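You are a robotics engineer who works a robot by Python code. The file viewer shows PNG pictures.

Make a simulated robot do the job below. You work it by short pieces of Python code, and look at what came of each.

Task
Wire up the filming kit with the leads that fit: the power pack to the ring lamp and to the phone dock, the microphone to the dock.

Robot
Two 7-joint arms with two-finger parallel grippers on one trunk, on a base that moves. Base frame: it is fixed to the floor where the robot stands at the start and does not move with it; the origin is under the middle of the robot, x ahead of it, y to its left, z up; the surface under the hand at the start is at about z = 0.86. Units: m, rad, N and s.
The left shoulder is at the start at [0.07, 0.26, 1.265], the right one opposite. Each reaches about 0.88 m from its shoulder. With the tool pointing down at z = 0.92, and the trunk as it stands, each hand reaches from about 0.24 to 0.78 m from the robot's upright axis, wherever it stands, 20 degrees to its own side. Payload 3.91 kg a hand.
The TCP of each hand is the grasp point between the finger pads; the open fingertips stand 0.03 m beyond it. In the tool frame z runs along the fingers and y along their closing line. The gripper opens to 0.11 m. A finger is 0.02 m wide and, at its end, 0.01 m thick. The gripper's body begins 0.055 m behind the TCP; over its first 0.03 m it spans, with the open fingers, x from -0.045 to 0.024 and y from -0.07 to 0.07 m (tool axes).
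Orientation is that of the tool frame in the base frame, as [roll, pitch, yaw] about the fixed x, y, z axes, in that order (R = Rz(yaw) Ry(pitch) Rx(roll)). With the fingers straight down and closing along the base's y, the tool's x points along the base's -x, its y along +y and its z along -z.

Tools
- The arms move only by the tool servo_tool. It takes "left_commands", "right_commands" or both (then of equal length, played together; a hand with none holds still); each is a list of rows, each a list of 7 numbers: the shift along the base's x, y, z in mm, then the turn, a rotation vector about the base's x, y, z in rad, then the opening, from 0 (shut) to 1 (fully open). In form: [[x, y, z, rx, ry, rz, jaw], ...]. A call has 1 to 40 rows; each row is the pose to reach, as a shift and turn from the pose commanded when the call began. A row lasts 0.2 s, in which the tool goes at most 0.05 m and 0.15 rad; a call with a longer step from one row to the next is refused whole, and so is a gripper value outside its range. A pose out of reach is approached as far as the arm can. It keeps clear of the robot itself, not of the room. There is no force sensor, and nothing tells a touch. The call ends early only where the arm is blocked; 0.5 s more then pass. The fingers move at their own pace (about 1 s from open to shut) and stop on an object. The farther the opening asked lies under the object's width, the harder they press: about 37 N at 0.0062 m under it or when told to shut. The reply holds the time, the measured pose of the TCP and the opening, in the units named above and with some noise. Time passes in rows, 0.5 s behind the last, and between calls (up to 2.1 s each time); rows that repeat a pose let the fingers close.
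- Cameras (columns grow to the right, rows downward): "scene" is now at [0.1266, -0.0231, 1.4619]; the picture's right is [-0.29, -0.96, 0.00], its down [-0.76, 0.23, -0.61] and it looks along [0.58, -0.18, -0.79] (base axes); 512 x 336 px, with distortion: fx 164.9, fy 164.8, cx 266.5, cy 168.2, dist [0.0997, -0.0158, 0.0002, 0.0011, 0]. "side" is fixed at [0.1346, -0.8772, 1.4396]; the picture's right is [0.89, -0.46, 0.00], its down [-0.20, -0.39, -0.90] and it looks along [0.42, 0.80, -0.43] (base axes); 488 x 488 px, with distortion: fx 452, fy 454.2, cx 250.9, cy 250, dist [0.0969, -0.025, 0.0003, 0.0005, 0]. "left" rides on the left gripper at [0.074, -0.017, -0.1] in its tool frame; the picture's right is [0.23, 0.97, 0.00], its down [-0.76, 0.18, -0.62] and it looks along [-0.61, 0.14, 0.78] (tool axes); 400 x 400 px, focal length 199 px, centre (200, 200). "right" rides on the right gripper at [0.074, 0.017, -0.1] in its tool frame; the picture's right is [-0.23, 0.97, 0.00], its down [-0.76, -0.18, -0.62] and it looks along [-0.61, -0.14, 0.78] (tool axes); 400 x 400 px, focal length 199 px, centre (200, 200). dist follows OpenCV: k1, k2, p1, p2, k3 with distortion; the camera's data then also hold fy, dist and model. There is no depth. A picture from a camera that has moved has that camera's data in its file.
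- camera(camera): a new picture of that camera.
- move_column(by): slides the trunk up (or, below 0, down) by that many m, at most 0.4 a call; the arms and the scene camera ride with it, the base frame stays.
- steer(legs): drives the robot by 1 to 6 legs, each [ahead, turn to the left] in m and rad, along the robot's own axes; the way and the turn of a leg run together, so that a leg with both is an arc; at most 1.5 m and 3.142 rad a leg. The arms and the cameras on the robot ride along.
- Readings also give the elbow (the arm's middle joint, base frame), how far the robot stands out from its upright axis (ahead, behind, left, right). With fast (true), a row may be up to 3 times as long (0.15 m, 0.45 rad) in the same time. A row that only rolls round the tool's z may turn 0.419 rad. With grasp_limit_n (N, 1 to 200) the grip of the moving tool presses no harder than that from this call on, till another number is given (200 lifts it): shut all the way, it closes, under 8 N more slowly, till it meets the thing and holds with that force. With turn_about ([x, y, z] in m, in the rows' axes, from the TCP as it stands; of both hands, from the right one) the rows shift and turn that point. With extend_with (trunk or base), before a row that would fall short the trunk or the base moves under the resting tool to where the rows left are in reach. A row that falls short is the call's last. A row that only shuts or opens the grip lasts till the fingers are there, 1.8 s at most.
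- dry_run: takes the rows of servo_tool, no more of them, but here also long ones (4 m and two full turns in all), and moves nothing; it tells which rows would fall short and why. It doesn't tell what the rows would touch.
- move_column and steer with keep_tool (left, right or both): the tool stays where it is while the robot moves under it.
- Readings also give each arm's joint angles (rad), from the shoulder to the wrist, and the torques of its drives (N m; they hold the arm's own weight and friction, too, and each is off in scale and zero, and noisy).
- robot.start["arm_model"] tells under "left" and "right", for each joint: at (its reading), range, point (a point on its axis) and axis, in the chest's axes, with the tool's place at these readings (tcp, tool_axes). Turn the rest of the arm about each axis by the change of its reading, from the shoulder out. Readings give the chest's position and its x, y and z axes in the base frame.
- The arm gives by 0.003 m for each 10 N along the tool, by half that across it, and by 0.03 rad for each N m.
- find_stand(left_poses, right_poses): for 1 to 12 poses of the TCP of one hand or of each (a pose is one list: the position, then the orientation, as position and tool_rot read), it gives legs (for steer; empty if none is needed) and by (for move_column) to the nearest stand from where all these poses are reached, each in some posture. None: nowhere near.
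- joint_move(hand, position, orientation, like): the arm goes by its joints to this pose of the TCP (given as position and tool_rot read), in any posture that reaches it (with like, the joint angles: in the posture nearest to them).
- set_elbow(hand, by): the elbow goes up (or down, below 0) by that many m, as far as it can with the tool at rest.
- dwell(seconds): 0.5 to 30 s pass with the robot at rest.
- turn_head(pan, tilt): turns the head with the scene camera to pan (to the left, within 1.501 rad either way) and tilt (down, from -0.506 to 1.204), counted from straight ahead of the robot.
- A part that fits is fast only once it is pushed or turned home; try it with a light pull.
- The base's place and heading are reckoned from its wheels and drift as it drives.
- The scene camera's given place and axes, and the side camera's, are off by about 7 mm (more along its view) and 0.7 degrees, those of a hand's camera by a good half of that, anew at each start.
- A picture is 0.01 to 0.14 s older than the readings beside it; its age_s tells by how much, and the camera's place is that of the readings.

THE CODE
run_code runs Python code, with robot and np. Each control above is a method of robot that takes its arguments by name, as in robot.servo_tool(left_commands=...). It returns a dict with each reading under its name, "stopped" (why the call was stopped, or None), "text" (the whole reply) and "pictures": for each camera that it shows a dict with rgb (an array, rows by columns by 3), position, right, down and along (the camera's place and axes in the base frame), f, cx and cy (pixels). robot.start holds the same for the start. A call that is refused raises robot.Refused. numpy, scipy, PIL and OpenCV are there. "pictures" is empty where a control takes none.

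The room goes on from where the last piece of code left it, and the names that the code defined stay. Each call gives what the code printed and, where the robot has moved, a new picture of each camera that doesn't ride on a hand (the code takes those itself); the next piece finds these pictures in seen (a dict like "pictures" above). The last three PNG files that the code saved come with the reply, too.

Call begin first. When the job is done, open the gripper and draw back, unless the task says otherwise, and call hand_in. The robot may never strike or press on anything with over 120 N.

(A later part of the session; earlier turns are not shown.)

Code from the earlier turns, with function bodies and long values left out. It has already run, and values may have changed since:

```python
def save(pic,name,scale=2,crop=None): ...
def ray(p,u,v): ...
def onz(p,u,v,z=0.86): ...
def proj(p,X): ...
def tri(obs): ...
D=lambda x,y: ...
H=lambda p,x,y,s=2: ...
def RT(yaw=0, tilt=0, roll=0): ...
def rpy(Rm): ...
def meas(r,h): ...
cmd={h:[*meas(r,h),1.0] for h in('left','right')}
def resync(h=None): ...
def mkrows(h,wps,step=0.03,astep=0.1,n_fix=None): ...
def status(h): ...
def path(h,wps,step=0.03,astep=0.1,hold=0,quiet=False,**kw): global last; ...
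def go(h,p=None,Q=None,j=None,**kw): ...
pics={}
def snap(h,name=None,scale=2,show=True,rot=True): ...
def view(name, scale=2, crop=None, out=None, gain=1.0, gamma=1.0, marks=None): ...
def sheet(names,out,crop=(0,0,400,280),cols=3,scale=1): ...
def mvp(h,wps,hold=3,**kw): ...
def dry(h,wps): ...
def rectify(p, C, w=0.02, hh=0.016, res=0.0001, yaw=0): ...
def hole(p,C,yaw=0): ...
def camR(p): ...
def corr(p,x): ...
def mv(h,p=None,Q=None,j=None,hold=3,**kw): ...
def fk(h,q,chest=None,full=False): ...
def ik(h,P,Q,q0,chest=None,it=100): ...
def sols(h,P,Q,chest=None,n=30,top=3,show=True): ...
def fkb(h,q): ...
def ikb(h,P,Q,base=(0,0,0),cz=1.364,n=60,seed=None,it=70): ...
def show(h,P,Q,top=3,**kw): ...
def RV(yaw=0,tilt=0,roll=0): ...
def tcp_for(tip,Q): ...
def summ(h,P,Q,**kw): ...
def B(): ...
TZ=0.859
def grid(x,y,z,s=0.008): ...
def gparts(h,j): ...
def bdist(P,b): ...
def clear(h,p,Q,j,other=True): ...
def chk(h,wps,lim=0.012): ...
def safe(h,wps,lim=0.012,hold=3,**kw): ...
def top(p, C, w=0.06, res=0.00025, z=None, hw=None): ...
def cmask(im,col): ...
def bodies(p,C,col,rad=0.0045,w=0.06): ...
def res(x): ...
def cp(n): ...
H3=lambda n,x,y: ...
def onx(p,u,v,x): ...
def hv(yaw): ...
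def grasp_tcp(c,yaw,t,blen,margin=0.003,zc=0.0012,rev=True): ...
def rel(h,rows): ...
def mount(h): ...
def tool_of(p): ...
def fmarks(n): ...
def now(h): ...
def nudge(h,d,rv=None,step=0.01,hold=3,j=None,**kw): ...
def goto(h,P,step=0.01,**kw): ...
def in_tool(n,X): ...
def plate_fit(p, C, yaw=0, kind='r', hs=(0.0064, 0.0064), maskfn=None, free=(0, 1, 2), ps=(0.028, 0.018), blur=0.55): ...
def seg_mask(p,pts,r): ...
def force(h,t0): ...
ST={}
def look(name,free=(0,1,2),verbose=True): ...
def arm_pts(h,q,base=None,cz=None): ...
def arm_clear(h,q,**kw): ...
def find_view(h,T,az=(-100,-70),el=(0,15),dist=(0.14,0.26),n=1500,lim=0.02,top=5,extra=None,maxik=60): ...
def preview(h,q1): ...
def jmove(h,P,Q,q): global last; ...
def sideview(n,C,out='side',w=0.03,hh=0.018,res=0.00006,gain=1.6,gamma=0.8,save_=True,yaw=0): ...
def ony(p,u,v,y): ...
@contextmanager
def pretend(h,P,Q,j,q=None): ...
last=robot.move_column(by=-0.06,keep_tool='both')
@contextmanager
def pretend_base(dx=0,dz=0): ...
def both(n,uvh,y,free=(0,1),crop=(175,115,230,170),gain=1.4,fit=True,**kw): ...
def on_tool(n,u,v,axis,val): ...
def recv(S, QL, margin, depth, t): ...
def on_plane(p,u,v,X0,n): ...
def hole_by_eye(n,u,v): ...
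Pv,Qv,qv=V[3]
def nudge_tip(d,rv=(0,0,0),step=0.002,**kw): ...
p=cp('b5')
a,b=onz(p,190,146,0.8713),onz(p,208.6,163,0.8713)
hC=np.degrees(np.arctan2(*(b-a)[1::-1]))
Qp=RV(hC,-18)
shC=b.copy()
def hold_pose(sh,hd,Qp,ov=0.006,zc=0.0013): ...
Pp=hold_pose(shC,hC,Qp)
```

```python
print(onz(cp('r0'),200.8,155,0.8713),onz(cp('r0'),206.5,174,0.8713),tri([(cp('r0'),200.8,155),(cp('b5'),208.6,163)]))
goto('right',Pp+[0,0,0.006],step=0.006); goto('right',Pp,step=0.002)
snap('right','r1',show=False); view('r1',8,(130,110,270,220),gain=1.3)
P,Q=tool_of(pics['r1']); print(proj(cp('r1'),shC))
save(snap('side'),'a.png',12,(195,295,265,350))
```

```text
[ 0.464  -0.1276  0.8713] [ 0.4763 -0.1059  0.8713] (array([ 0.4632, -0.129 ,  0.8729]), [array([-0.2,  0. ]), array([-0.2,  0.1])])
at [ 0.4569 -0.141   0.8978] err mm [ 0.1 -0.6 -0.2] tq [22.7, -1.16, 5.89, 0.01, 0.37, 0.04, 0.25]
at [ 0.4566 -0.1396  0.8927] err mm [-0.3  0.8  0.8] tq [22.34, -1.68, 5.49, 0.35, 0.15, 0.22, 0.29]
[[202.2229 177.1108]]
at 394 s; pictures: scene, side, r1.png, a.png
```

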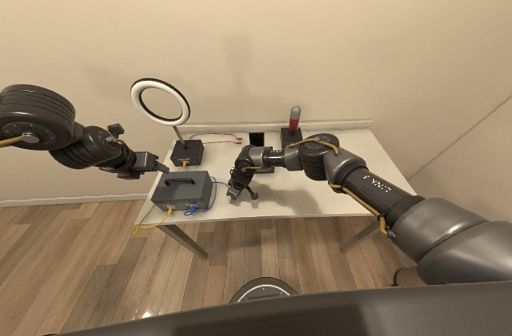

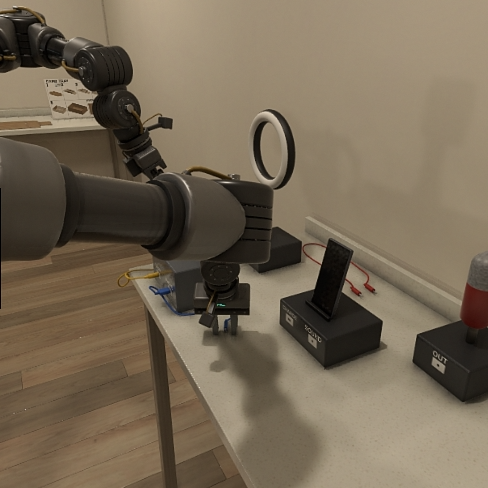

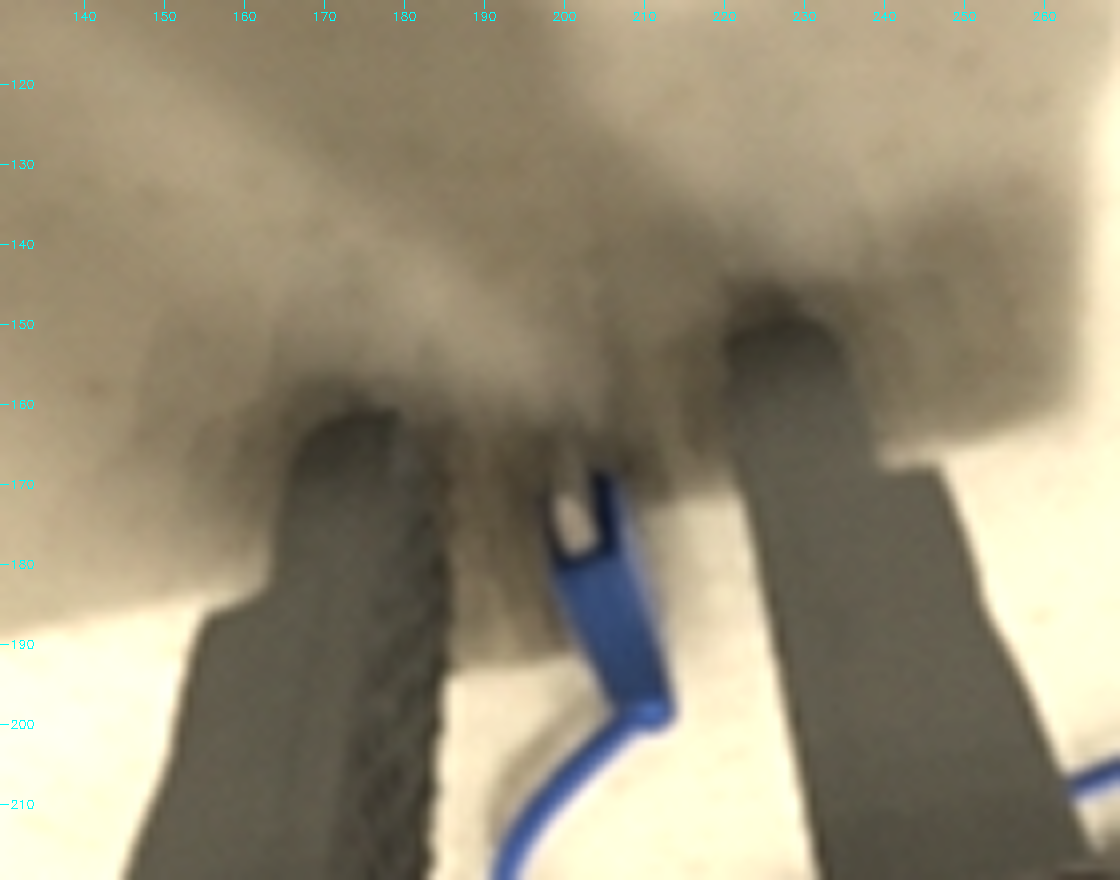

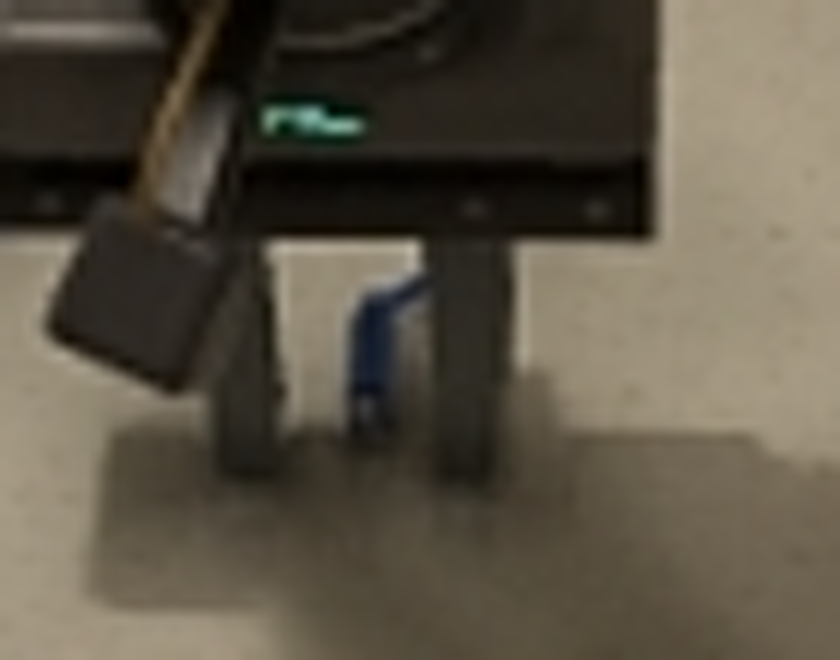

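```python
nudge('right',-0.0018*hv(hC)); snap('right','r2',show=False)
go('right',None,None,0.0,hold=5,grasp_limit_n=20); snap('right','r3',show=False)
nudge('right',[0,0,0.03],step=0.006); snap('right','r4',show=False); print(last['right_finger_gap'])
sheet(['r2','r3','r4'],'sh',crop=(165,135,245,225),scale=5)
```

```text
right p=[ 0.4584 -0.1404  0.8931] err_mm=[ 0.1 -2.4  3.6] rot_err=[-0.008  0.003 -0.001] gap=0.0069 q=[1.253, -0.159, -1.894, 1.035, -0.876, -0.19, 1.721] elbow=[0.3457, -0.4099, 1.2358]
0.0069
at 399 s; pictures: scene, side, sh.png
```

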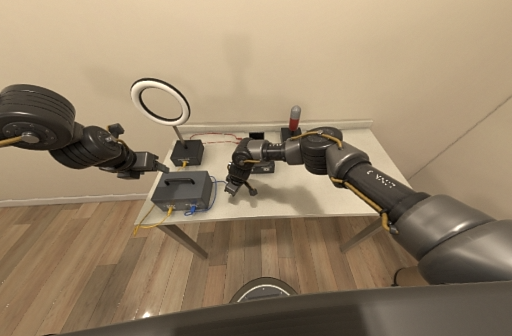

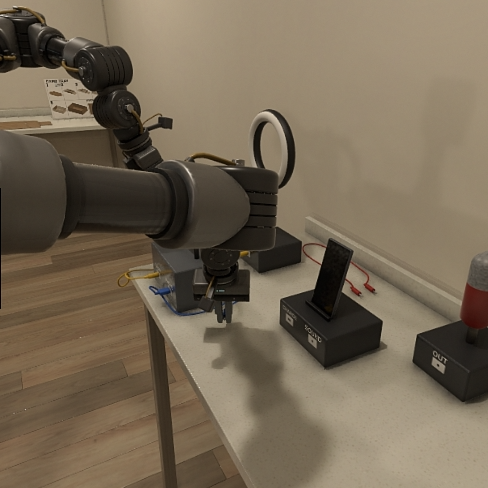

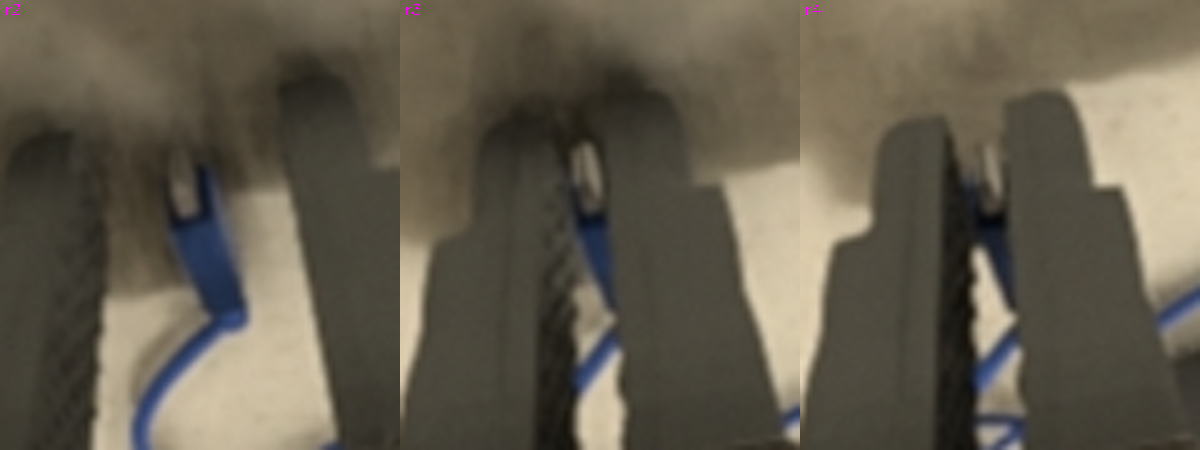

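```python
shR=in_tool('r3',onz(cp('r3'),203,178.3,0.8718)-[0,0,0.0062]); shR[1]=0; print(shR)
axR=RV(0,-18).T@[1,0,0]
Qh=RV(-18,-18,80); S0=np.array([0.465,-0.195,0.975]); Ph=S0-Qh@shR
safe('right',[([0.46,-0.16,0.96],RV(-90,-18)),([0.465,-0.20,0.98],RV(-40,-18,30)),(Ph,Qh)],step=0.012,astep=0.08,lim=0.02); print(arm_clear('right',last['right_joint angles']))
QL=RV(-18,30,-10); PL=recv(S0,QL,0.009,0.005,30); print(PL)
safe('left',[([0.40,-0.06,1.12],QL,0.4),(PL-0.06*QL[:,2],QL,0.4)],lim=0.02)
snap('left','h0',show=False); view('h0',3,(0,0,400,270))
```

```text
[-0.0043  0.      0.0301]
clear mm: [(22.3, 'cam/dock'), (35.6, 'fing/table'), (41.0, 'cam/phone')]
dry: every row is in reach
right p=[ 0.4693 -0.2255  0.9817] err_mm=[-0.1 -0.8  2. ] rot_err=[-0.003 -0.001 -0.003] gap=0.0069 q=[1.138, 0.382, -2.039, 1.267, 0.368, 0.567, -0.312] elbow=[0.327, -0.6183, 1.1949]
(np.float64(0.09019379953971413), 'table')
[ 0.4351 -0.1814  0.9957]
clear mm: [(49.0, 'fing/otherhand'), (82.8, 'body/otherhand'), (95.0, 'fing/handle')]
dry: every row is in reach
left p=[ 0.4104 -0.1635  1.0451] err_mm=[ 1.1  0.1 -1.7] rot_err=[ 0.004 -0.004  0.006] gap=0.0438 q=[1.581, 0.394, -1.906, 2.112, -0.962, -0.628, -0.302] elbow=[0.3392, 0.1392, 1.3498]
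at 410 s; pictures: scene, side, h0.png
```

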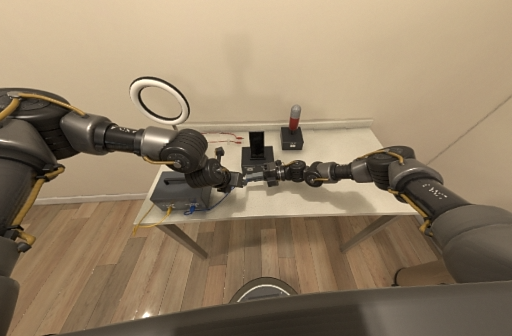

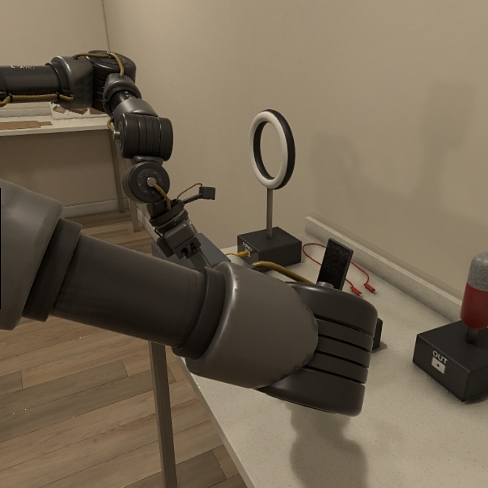

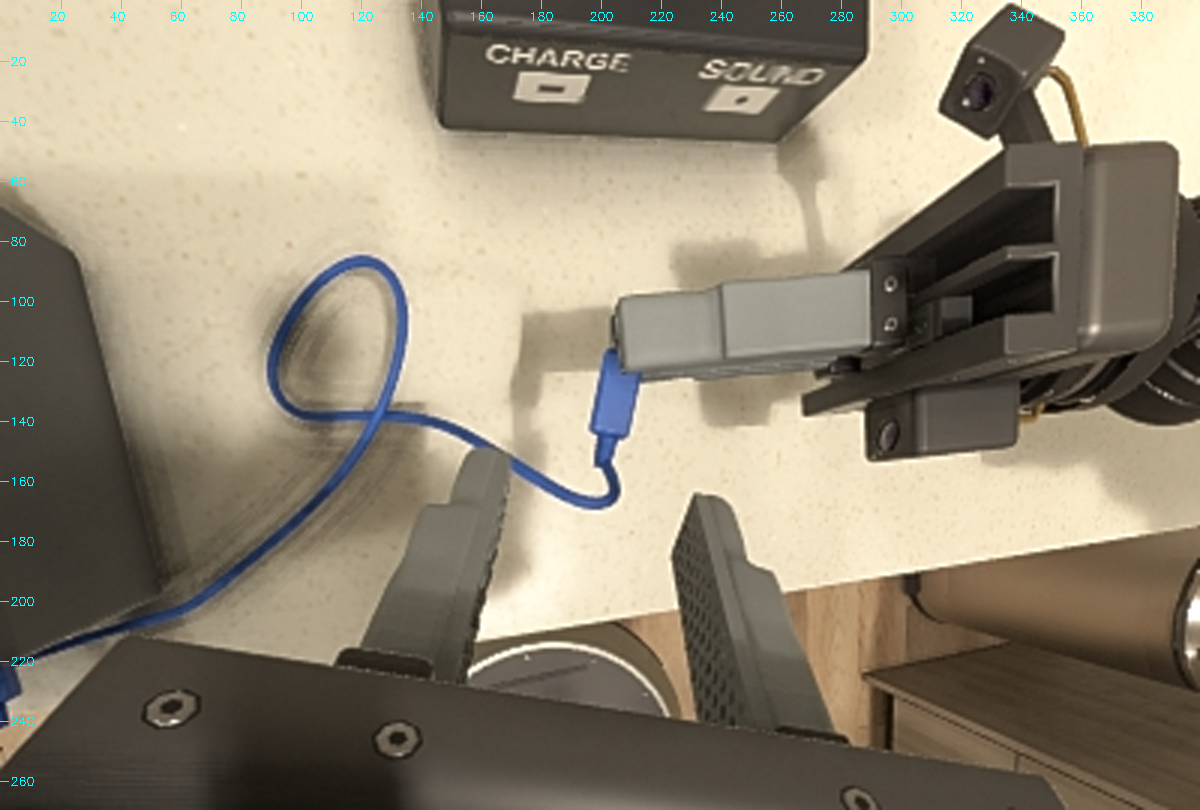

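```python
PRr,QRr=now('right'); S=PRr+QRr@shR; nrm=-QRr[:,1]*np.sign(-QRr[2,1]); ax=QRr@axR; print(S,nrm,ax)
pts=[on_plane(*H3('h0',x,y),S+nrm*0.0035,nrm) for x,y in [(604,350),(591,432),(628,438)]]; print(np.array(pts))
rear=(pts[1]+pts[2])/2; print('rear',rear,'expected',S+nrm*0.0035-ax*0.026,'width',np.linalg.norm(pts[1]-pts[2]),'len',np.linalg.norm(pts[0]-pts[1]),np.degrees(np.arctan2(*(pts[0]-pts[1])[1::-1])))
Sv=rear-nrm*0.0035+ax*0.026
PL=recv(Sv,QL,0.009,0.005,30)
go('left',None,None,0.21,quiet=True)
goto('left',PL-0.02*QL[:,2],step=0.008)
snap('left','h1',show=False); view('h1',8,(130,110,270,220))
```

```text
[ 0.4643 -0.1967  0.9771] [0.0509 0.1688 0.9843] [ 0.95   -0.3123  0.0044]
[[ 0.4662 -0.193   0.9799]
 [ 0.4422 -0.186   0.98  ]
 [ 0.4391 -0.1973  0.9821]]
rear [ 0.4406 -0.1916  0.981 ] expected [ 0.4398 -0.1879  0.9804] width 0.011937521831549202 len 0.02500186592763889 -16.288148277065375
at [ 0.4245 -0.18    1.0179] err mm [-2.2  0.9  2.5] tq [20.23, -0.1, 7.82, 2.01, 0.61, -0.5, -0.02]
at 413 s; pictures: scene, side, h1.png
```

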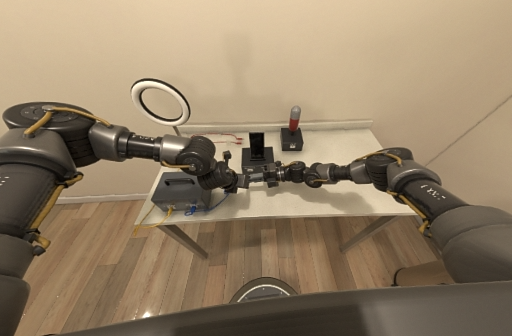

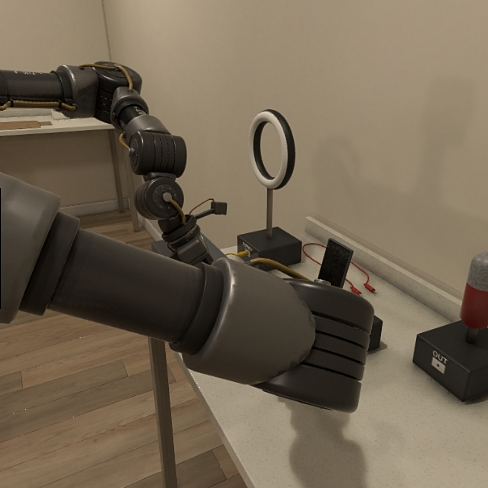

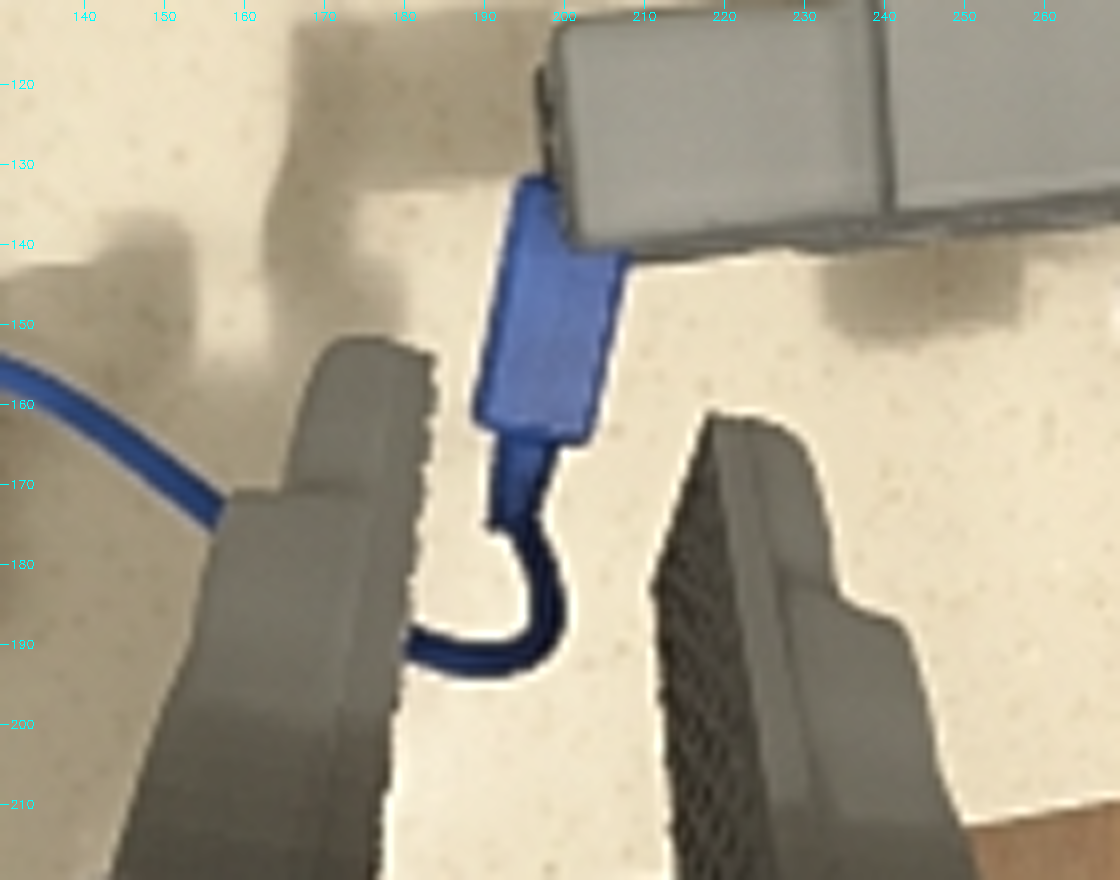

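```python
p=cp('h1'); pts=[on_plane(p,u,v,S+nrm*0.0035,nrm) for u,v in [(194,131.3),(188.3,162.3),(203,165.2),(208,142.5)]]; 
rear=(pts[1]+pts[2])/2; print('width',np.linalg.norm(pts[1]-pts[2]),'len',np.linalg.norm(pts[0]-pts[1]),'yaw',np.degrees(np.arctan2(*(pts[0]-pts[1])[1::-1])),np.degrees(np.arctan2(*(pts[3]-pts[2])[1::-1])),'free',(pts[3]-rear)@ax)
free=(pts[3]-rear)@ax
PL=recv(rear-nrm*0.0035+ax*free,QL,0.0025,0.006,30); d=PL-tool_of(pics['h1'])[0]; print(d)
t0=np.array(last['left_joint torques'])
nudge('left',d-0.003*QL[:,2],step=0.004); print(force('left',t0))
snap('left','h2',show=False); view('h2',8,(130,110,270,220)); snap('right','h2v',show=False); view('h2v',8,(140,130,260,240),gain=1.3)
```

```text
width 0.012295190475480668 len 0.02478664948252007 yaw -17.964837709397823 -19.39713531369051 free 0.018633517021630745
[ 0.0099 -0.0051 -0.0208]
[-0.8056  0.8991  1.9497]
at 414 s; pictures: scene, side, h2.png, h2v.png
```

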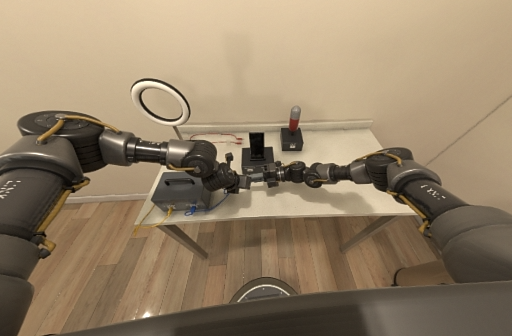

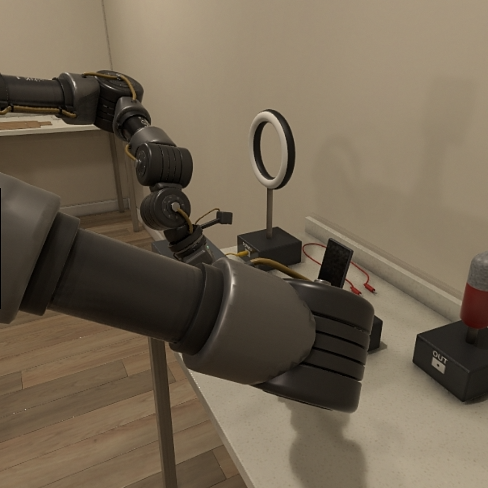

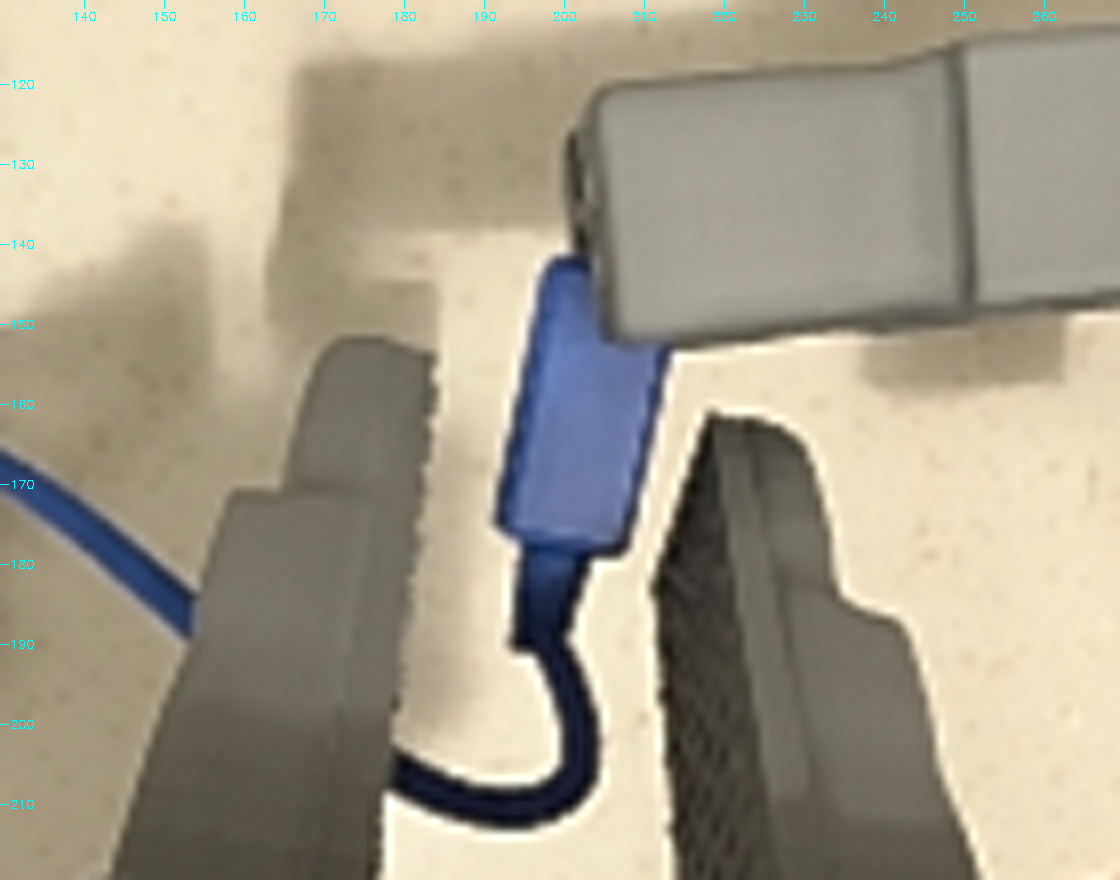

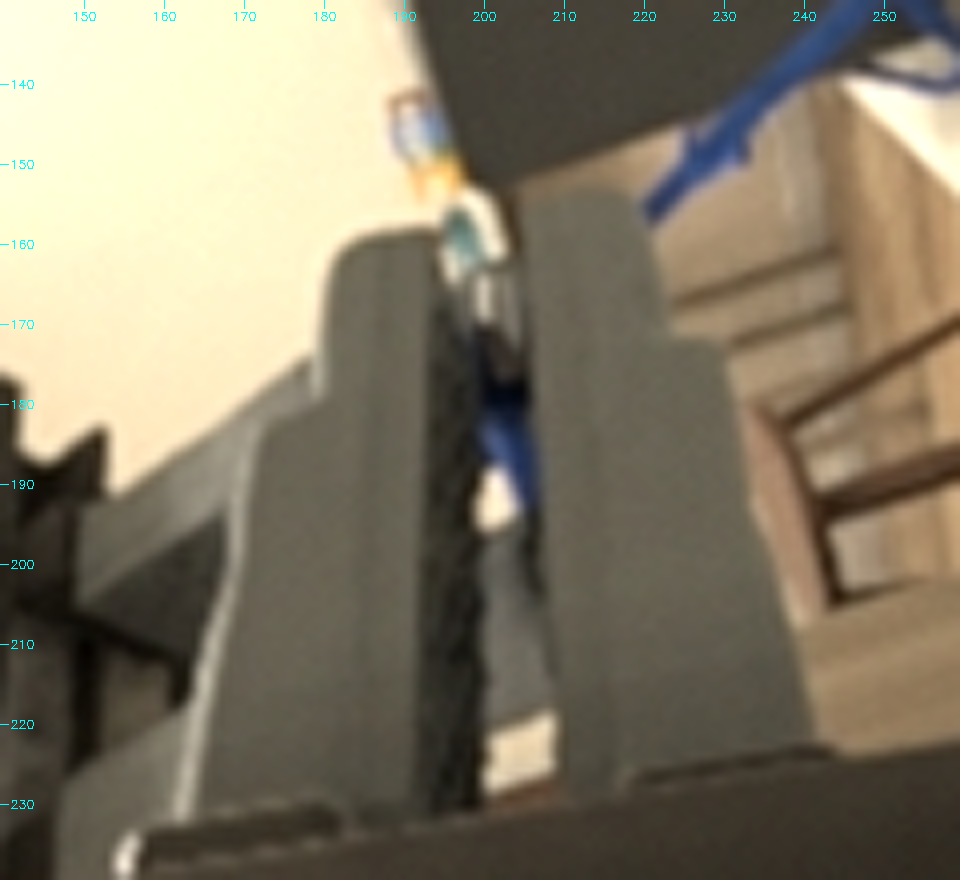

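```python
lat=np.cross(ax,nrm)  # to the right
nudge('left',0.0027*ax+0.0021*lat-0.001*nrm,step=0.002); print(force('left',t0)); snap('left','h3',show=False)
go('left',None,None,0.0,hold=5,grasp_limit_n=200); print(force('left',t0)); snap('left','h4',show=False)
sheet(['h3','h4'],'sh',crop=(160,125,250,205),scale=7,cols=2)
```

```text
[-0.8491  0.9907  1.4692]
left p=[ 0.4375 -0.1885  0.997 ] err_mm=[-0.  -2.  -1.4] rot_err=[ 0.004 -0.005  0.004] gap=0.012 q=[1.466, 0.335, -1.934, 1.904, -0.82, -0.637, -0.492] elbow=[0.346, 0.1176, 1.3141]
[-0.8531 -1.4462  0.9652]
at 417 s; pictures: scene, side, sh.png
```

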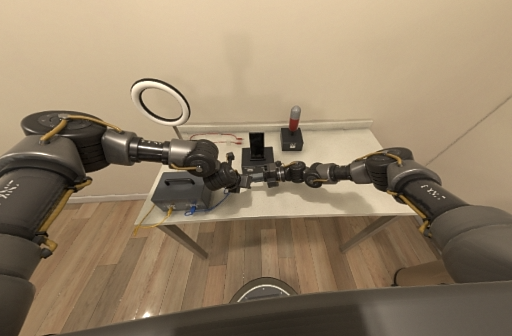

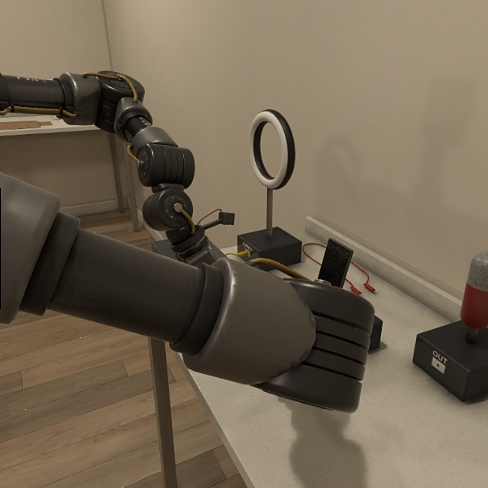

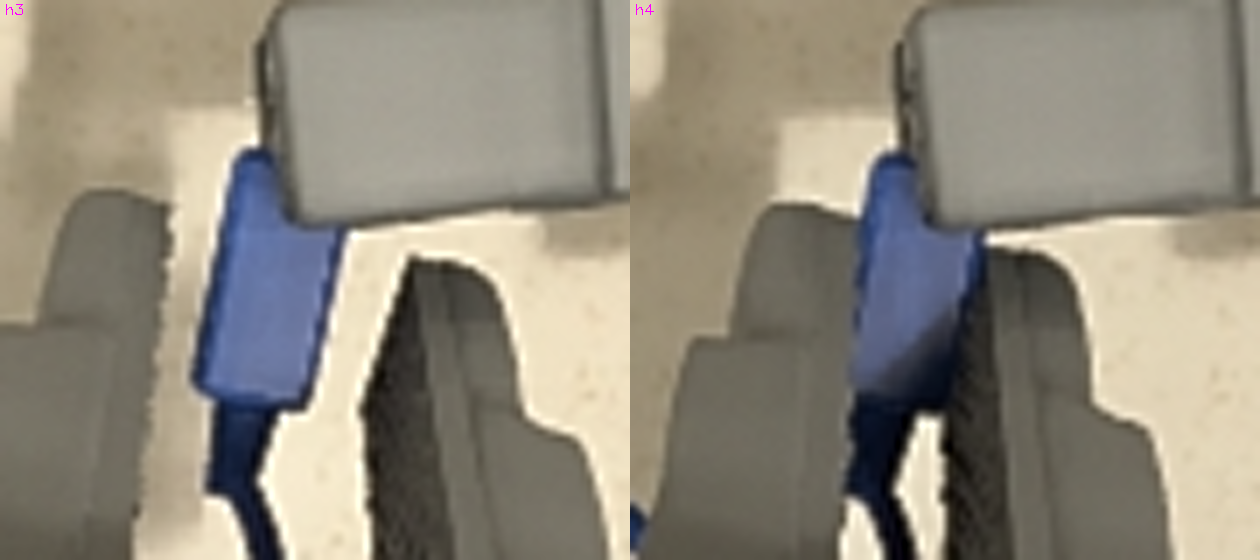

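```python
go('right',None,None,0.2,hold=2,quiet=True,grasp_limit_n=200)
nudge('right',0.003*ax-0.025*Qh[:,2],step=0.005,hold=0)
nudge('right',np.array([-0.03,0,0])-0.015*Qh[:,2],step=0.008,j=0.8)
snap('left','h5',show=False); view('h5',10,(160,110,250,205)); snap('right','h5v',show=False); view('h5v',8,(150,90,270,200),gain=1.3); print(last['left_finger_gap'])
```

```text
0.012
at 422 s; pictures: scene, side, h5.png, h5v.png
```

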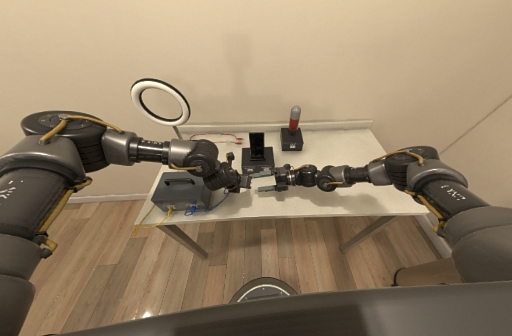

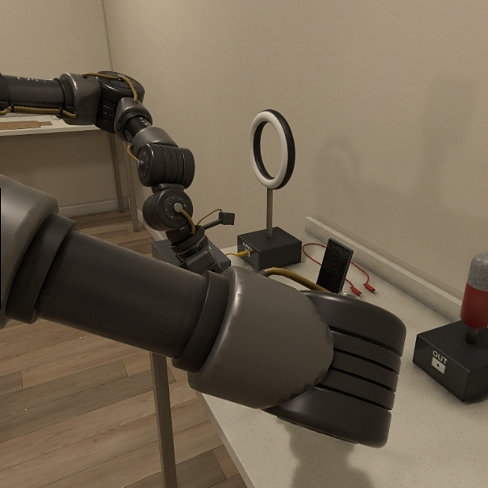

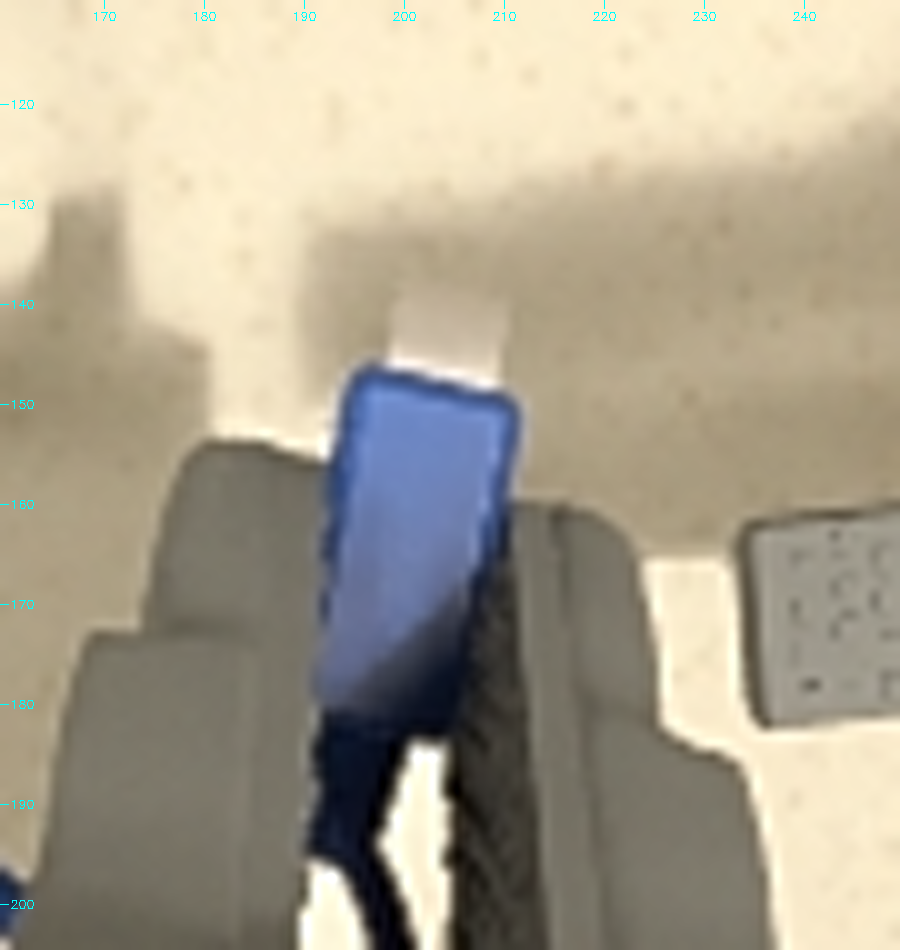

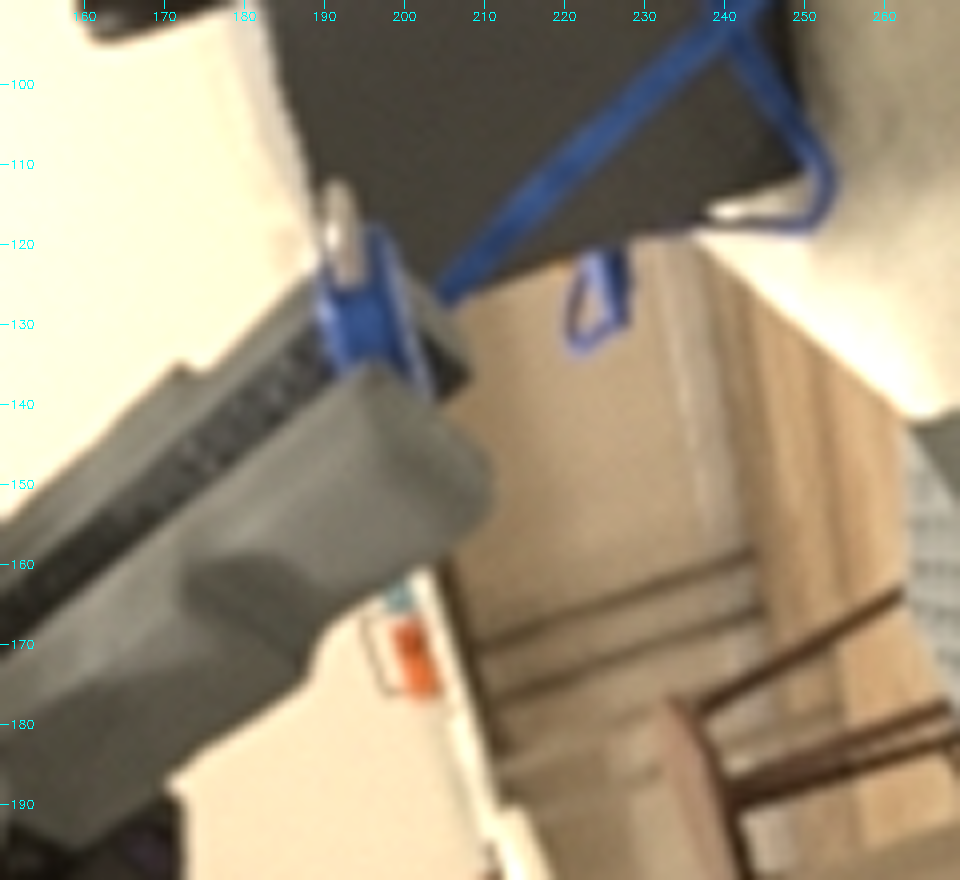

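```python
X,r_=tri([(cp('h5'),205.2,138),(cp('h5v'),191.8,115)]); tipT=in_tool('h5',X); print(X,r_,tipT)
safe('right',[(cmd['right'][0]+[0,-0.08,0.02],None,0.0),([0.44,-0.47,1.04],Qh)],lim=0.004,hold=0)
Q30=RV(-0.7,30); pre=np.array([0.578-0.02,-0.208,0.900])-Q30@tipT
safe('left',[([0.46,-0.2,0.96],Q30),(pre+[-0.02,0,0],Q30),(pre,Q30)],step=0.012)
ST.update(h='left',tip=tipT,ax=RV(0,30).T@[1,0,0],t0=np.array(last['left_joint torques']))
snap('left','i0',show=False); view('i0',3,(0,0,400,270)); view('i0',9,(160,80,270,190),out='i0z')
```

```text
[ 0.4717 -0.2031  0.9765] [array([-0.5, -1.3]), array([0.4, 1.3])] [ 0.0224 -0.0004  0.0373]
clear mm: [(40.4, 'fing/otherhand'), (63.1, 'cam/dock'), (70.2, 'body/table')]
dry: every row is in reach
right p=[ 0.4414 -0.472   1.041 ] err_mm=[ 1.4 -2.   1. ] rot_err=[ 0.002 -0.002 -0.007] gap=0.0 q=[1.274, 0.916, -2.115, 1.499, 0.351, 0.892, -0.374] elbow=[0.2433, -0.7895, 1.2716]
clear mm: [(31.2, 'fing/table'), (34.3, 'fing/dock'), (35.5, 'cam/phone')]
dry: every row is in reach
left p=[ 0.5197 -0.209   0.92  ] err_mm=[-0.2 -1.  -1.1] rot_err=[0.001 0.001 0.001] gap=0.012 q=[1.36, 0.026, -1.998, 1.328, -0.93, -0.606, -0.353] elbow=[0.3536, 0.0018, 1.2669]
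at 427 s; pictures: scene, side, i0.png, i0z.png
```

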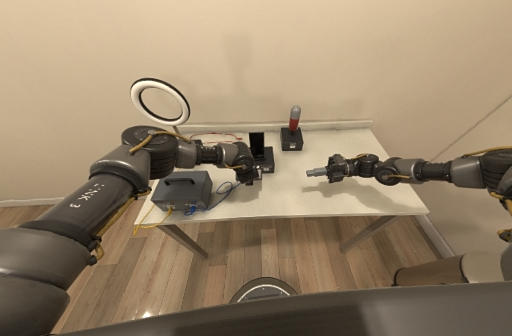

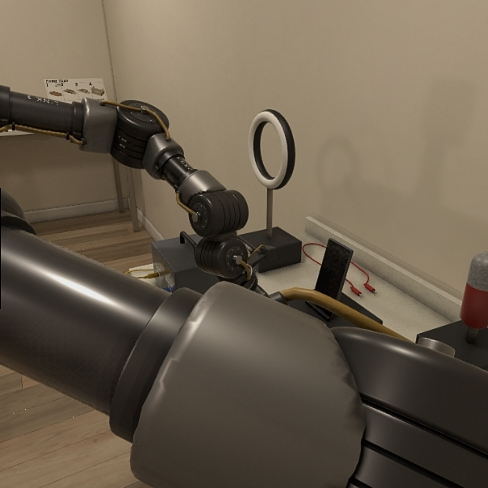

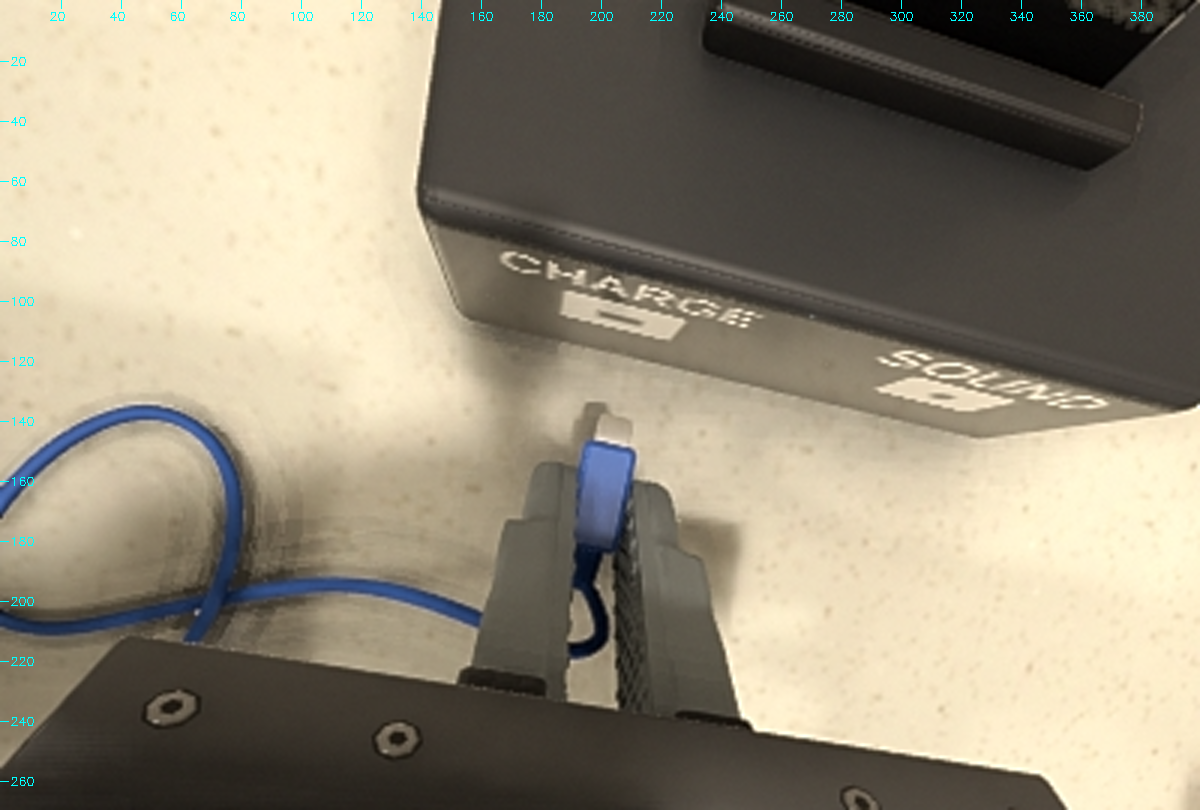

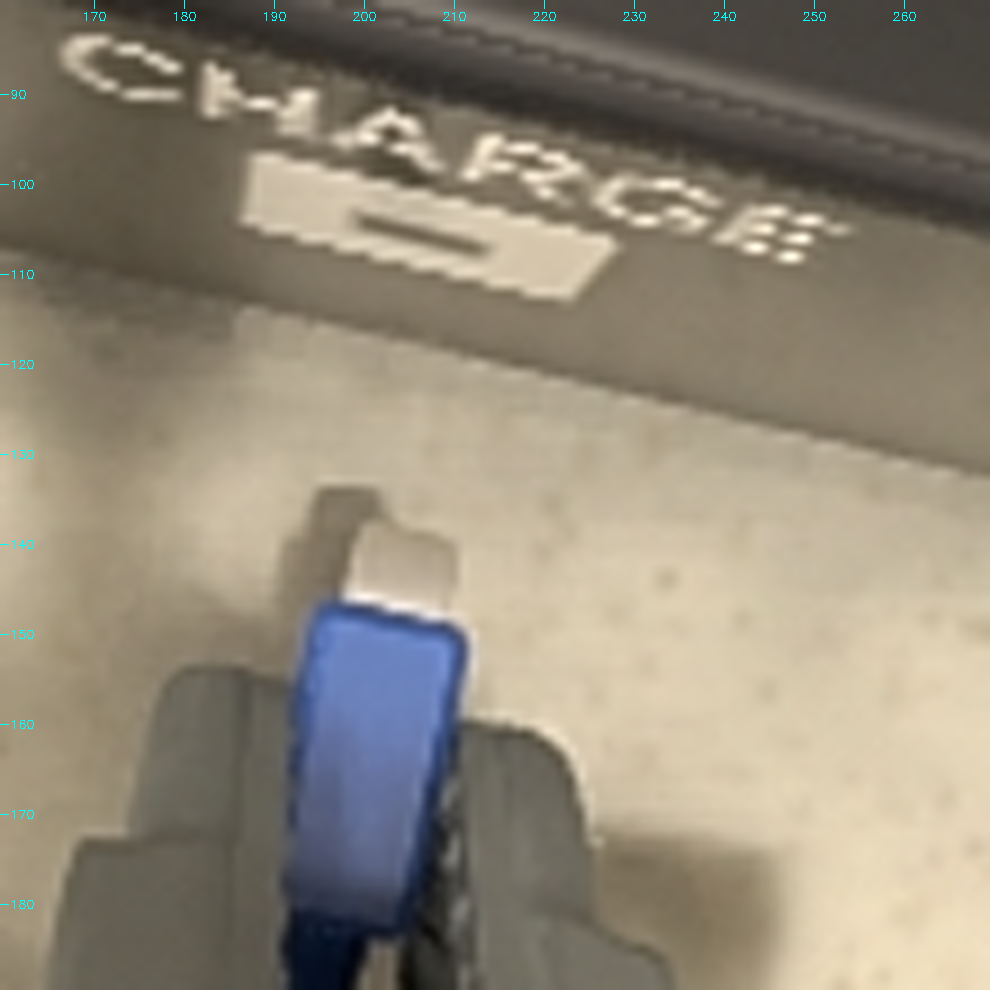

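```python
d=hole_by_eye('i0',206.7,105.2)
a1,a2=onz(*H3('i0',470,320),TZ),onz(*H3('i0',980,437),TZ); print('face yaw',np.degrees(np.arctan2(a2[0]-a1[0],a1[1]-a2[1])))
print('sound',onz(*H3('i0',943,396),0.899))
p=cp('i0'); z=0.902
for nm,(a,b) in dict(plate=((187.5,96),(228.5,106)),shoulder=((195,146),(210,149)),side=((191,178),(193.8,149)),tipside=((197.8,145.5),(199.2,138.5)),side2=((208.5,164),(211.7,151))).items():
    A_,B_=onz(p,*a,z),onz(p,*b,z); print(nm,np.degrees(np.arctan2(*(B_-A_)[1::-1])))
nudge_tip([d[0]-0.008,d[1],0],step=0.004)
Cc=np.array([0.580,-0.207,0.899])
V=find_view('right',Cc,az=(-112,-98),el=(-1,8),n=12000,lim=0.02,dist=(0.13,0.24),top=6)
```

```text
i0 hole-tip mm [21.43  2.62  0.  ] hole [ 0.5778 -0.2069  0.9002]
face yaw -0.1849303861206589
sound [ 0.5773 -0.293   0.899 ]
plate -90.28192686713417
shoulder -89.80636315732612
side 4.508091404425234
tipside -1.3084366779450298
side2 -3.3491181966854544
46 candidates
0 px/mm 1.36 clear 0.024 [-108.7     5.12    0.23  306.72   50.03] P [ 0.595 -0.352  0.968] z [ 0.63  0.74 -0.23] x [-0.18 -0.15 -0.97] m 0.95 [ 0.8  0.5 -1.3  1.3  0.   0.1  1. ] elbow [ 0.25 -0.68  1.13] 0.088 table
1 px/mm 1.34 clear 0.020 [-110.92    5.39    0.22  287.63   55.37] P [ 0.592 -0.339  0.964] z [ 0.6   0.76 -0.25] x [-0.24 -0.13 -0.96] m 0.92 [ 0.8  0.5 -1.3  1.3 -0.   0.1  1. ] elbow [ 0.26 -0.67  1.13] 0.088 table
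2 px/mm 1.33 clear 0.021 [-111.51    7.13    0.24  302.32   46.54] P [ 0.594 -0.357  0.965] z [ 0.63  0.71 -0.3 ] x [-0.33 -0.1  -0.94] m 0.94 [ 0.7  0.5 -1.1  1.3 -0.1  0.   1.1] elbow [ 0.24 -0.68  1.12] 0.098 table
3 px/mm 1.32 clear 0.020 [-111.55    4.64    0.22  309.72   75.26] P [ 0.579 -0.335  0.973] z [ 0.72  0.67 -0.19] x [ 0.04 -0.31 -0.95] m 0.94 [ 0.7  0.5 -1.3  1.4  0.2 -0.   0.7] elbow [ 0.24 -0.67  1.11] 0.085 table
4 px/mm 1.30 clear 0.024 [-107.72    6.49    0.24  293.11   45.81] P [ 0.537 -0.332  0.997] z [0.59 0.81 0.04] x [ 0.54 -0.36 -0.76] m 0.93 [ 0.5  0.5 -1.   1.4  0.1  0.3  0. ] elbow [ 0.2  -0.68  1.08] 0.066 table
5 px/mm 1.28 clear 0.021 [-107.98    6.94    0.23   90.64   74.18] P [ 0.464 -0.308  0.912] z [ 0.13  0.85 -0.52] x [ 0.89 -0.33 -0.31] m 0.88 [ 0.8  0.5 -1.3  1.4 -0.6  0.2 -0.5] elbow [ 0.25 -0.68  1.13] 0.086 table
at 428 s; pictures: scene, side
```

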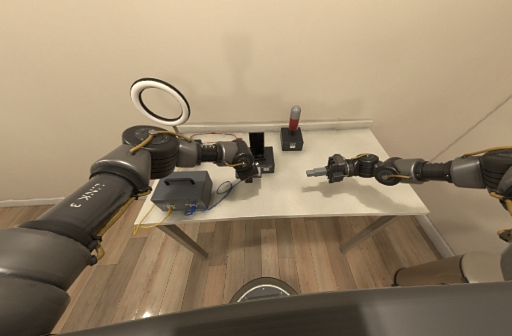

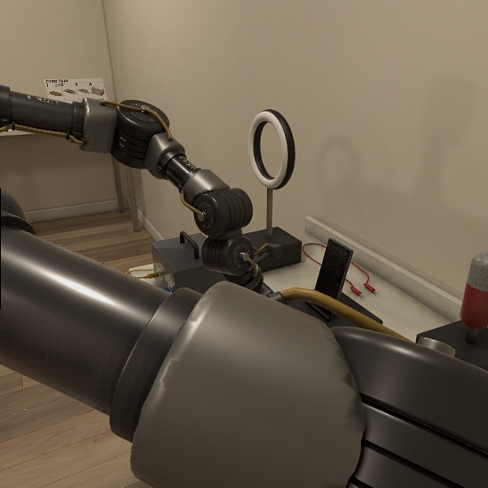

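```python
Pv,Qv,qv=V[4]
safe('right',[([0.48,-0.45,1.05],Qv),(Pv+[0,-0.03,0.03],Qv),(Pv+[0,0,0.002],Qv)],lim=0.02,step=0.02); print(arm_clear('right',last['right_joint angles']))
snap('right','v0',show=False); uv=proj(cp('v0'),Cc)[0]; print(uv); view('v0',10,(uv[0]-40,5,uv[0]+70,uv[1]+45),out='v0z',gain=1.3,gamma=0.8)
```

```text
clear mm: [(26.4, 'cam/table'), (30.5, 'fing/otherhand'), (51.8, 'body/otherhand')]
dry: every row is in reach
right p=[ 0.5366 -0.3336  0.9987] err_mm=[-0.5 -1.1 -0.3] rot_err=[-0.002 -0.002 -0.002] gap=0.0 q=[0.859, 0.585, -1.71, 1.401, 0.597, 0.204, 0.38] elbow=[0.2553, -0.6862, 1.1376]
(np.float64(0.06890128942682677), 'table')
[296.1157  40.0591]
at 433 s; pictures: scene, side, v0z.png
```

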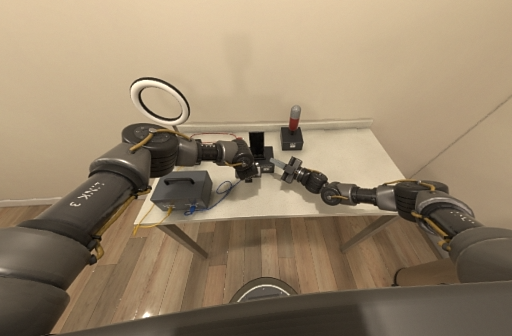

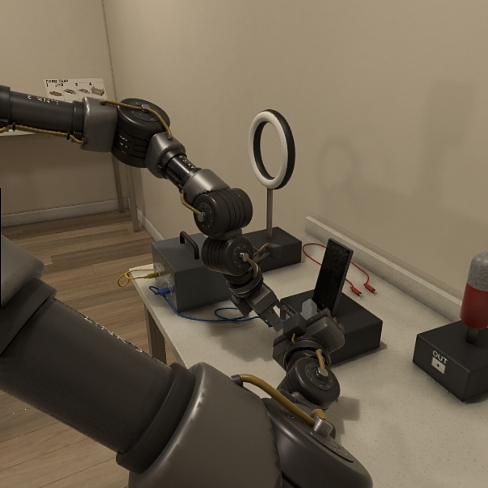

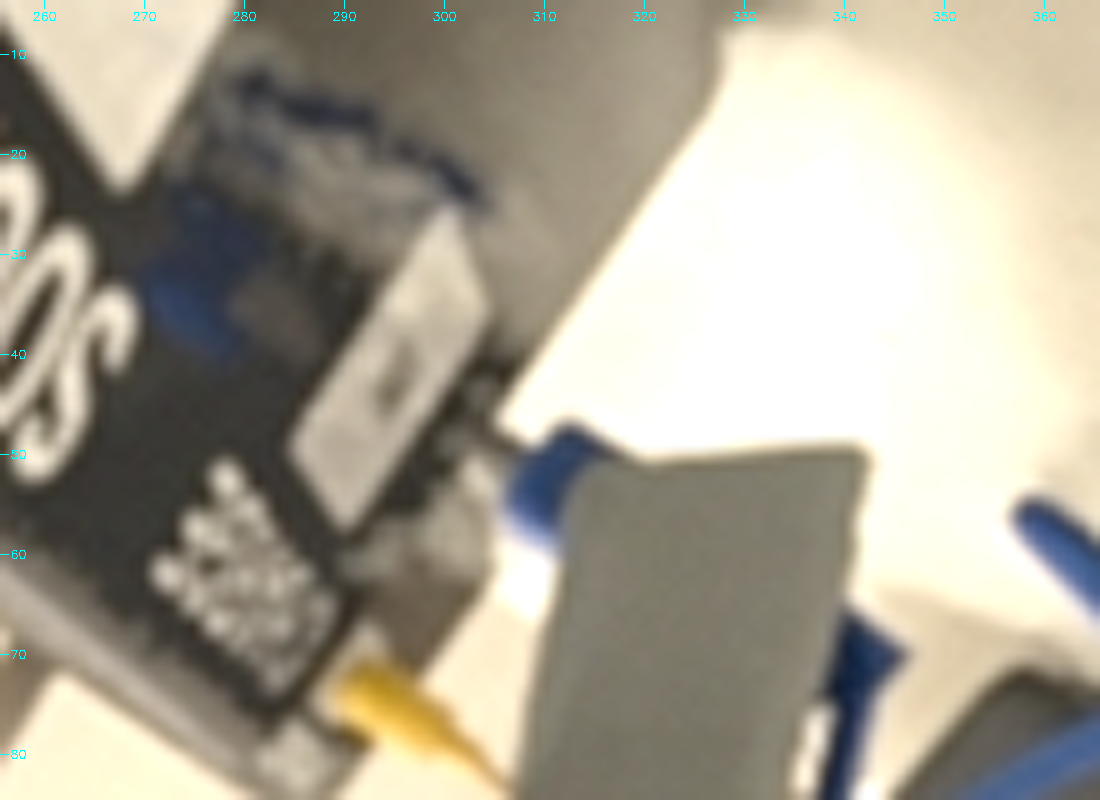

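```python
UV=(294.8,42.3); KW=dict(fit=False,crop=(178,112,233,167),gain=1.2)
nudge_tip([0.004,0,0]); both('i1',UV,-0.207,**KW)
```

```text
i1 tip [ 0.5737 -0.206   0.8997] cmd [ 0.5374 -0.2053  0.9211] F [ 0.9 -0.2  0.8]
at 434 s; pictures: scene, side, i1.png
```

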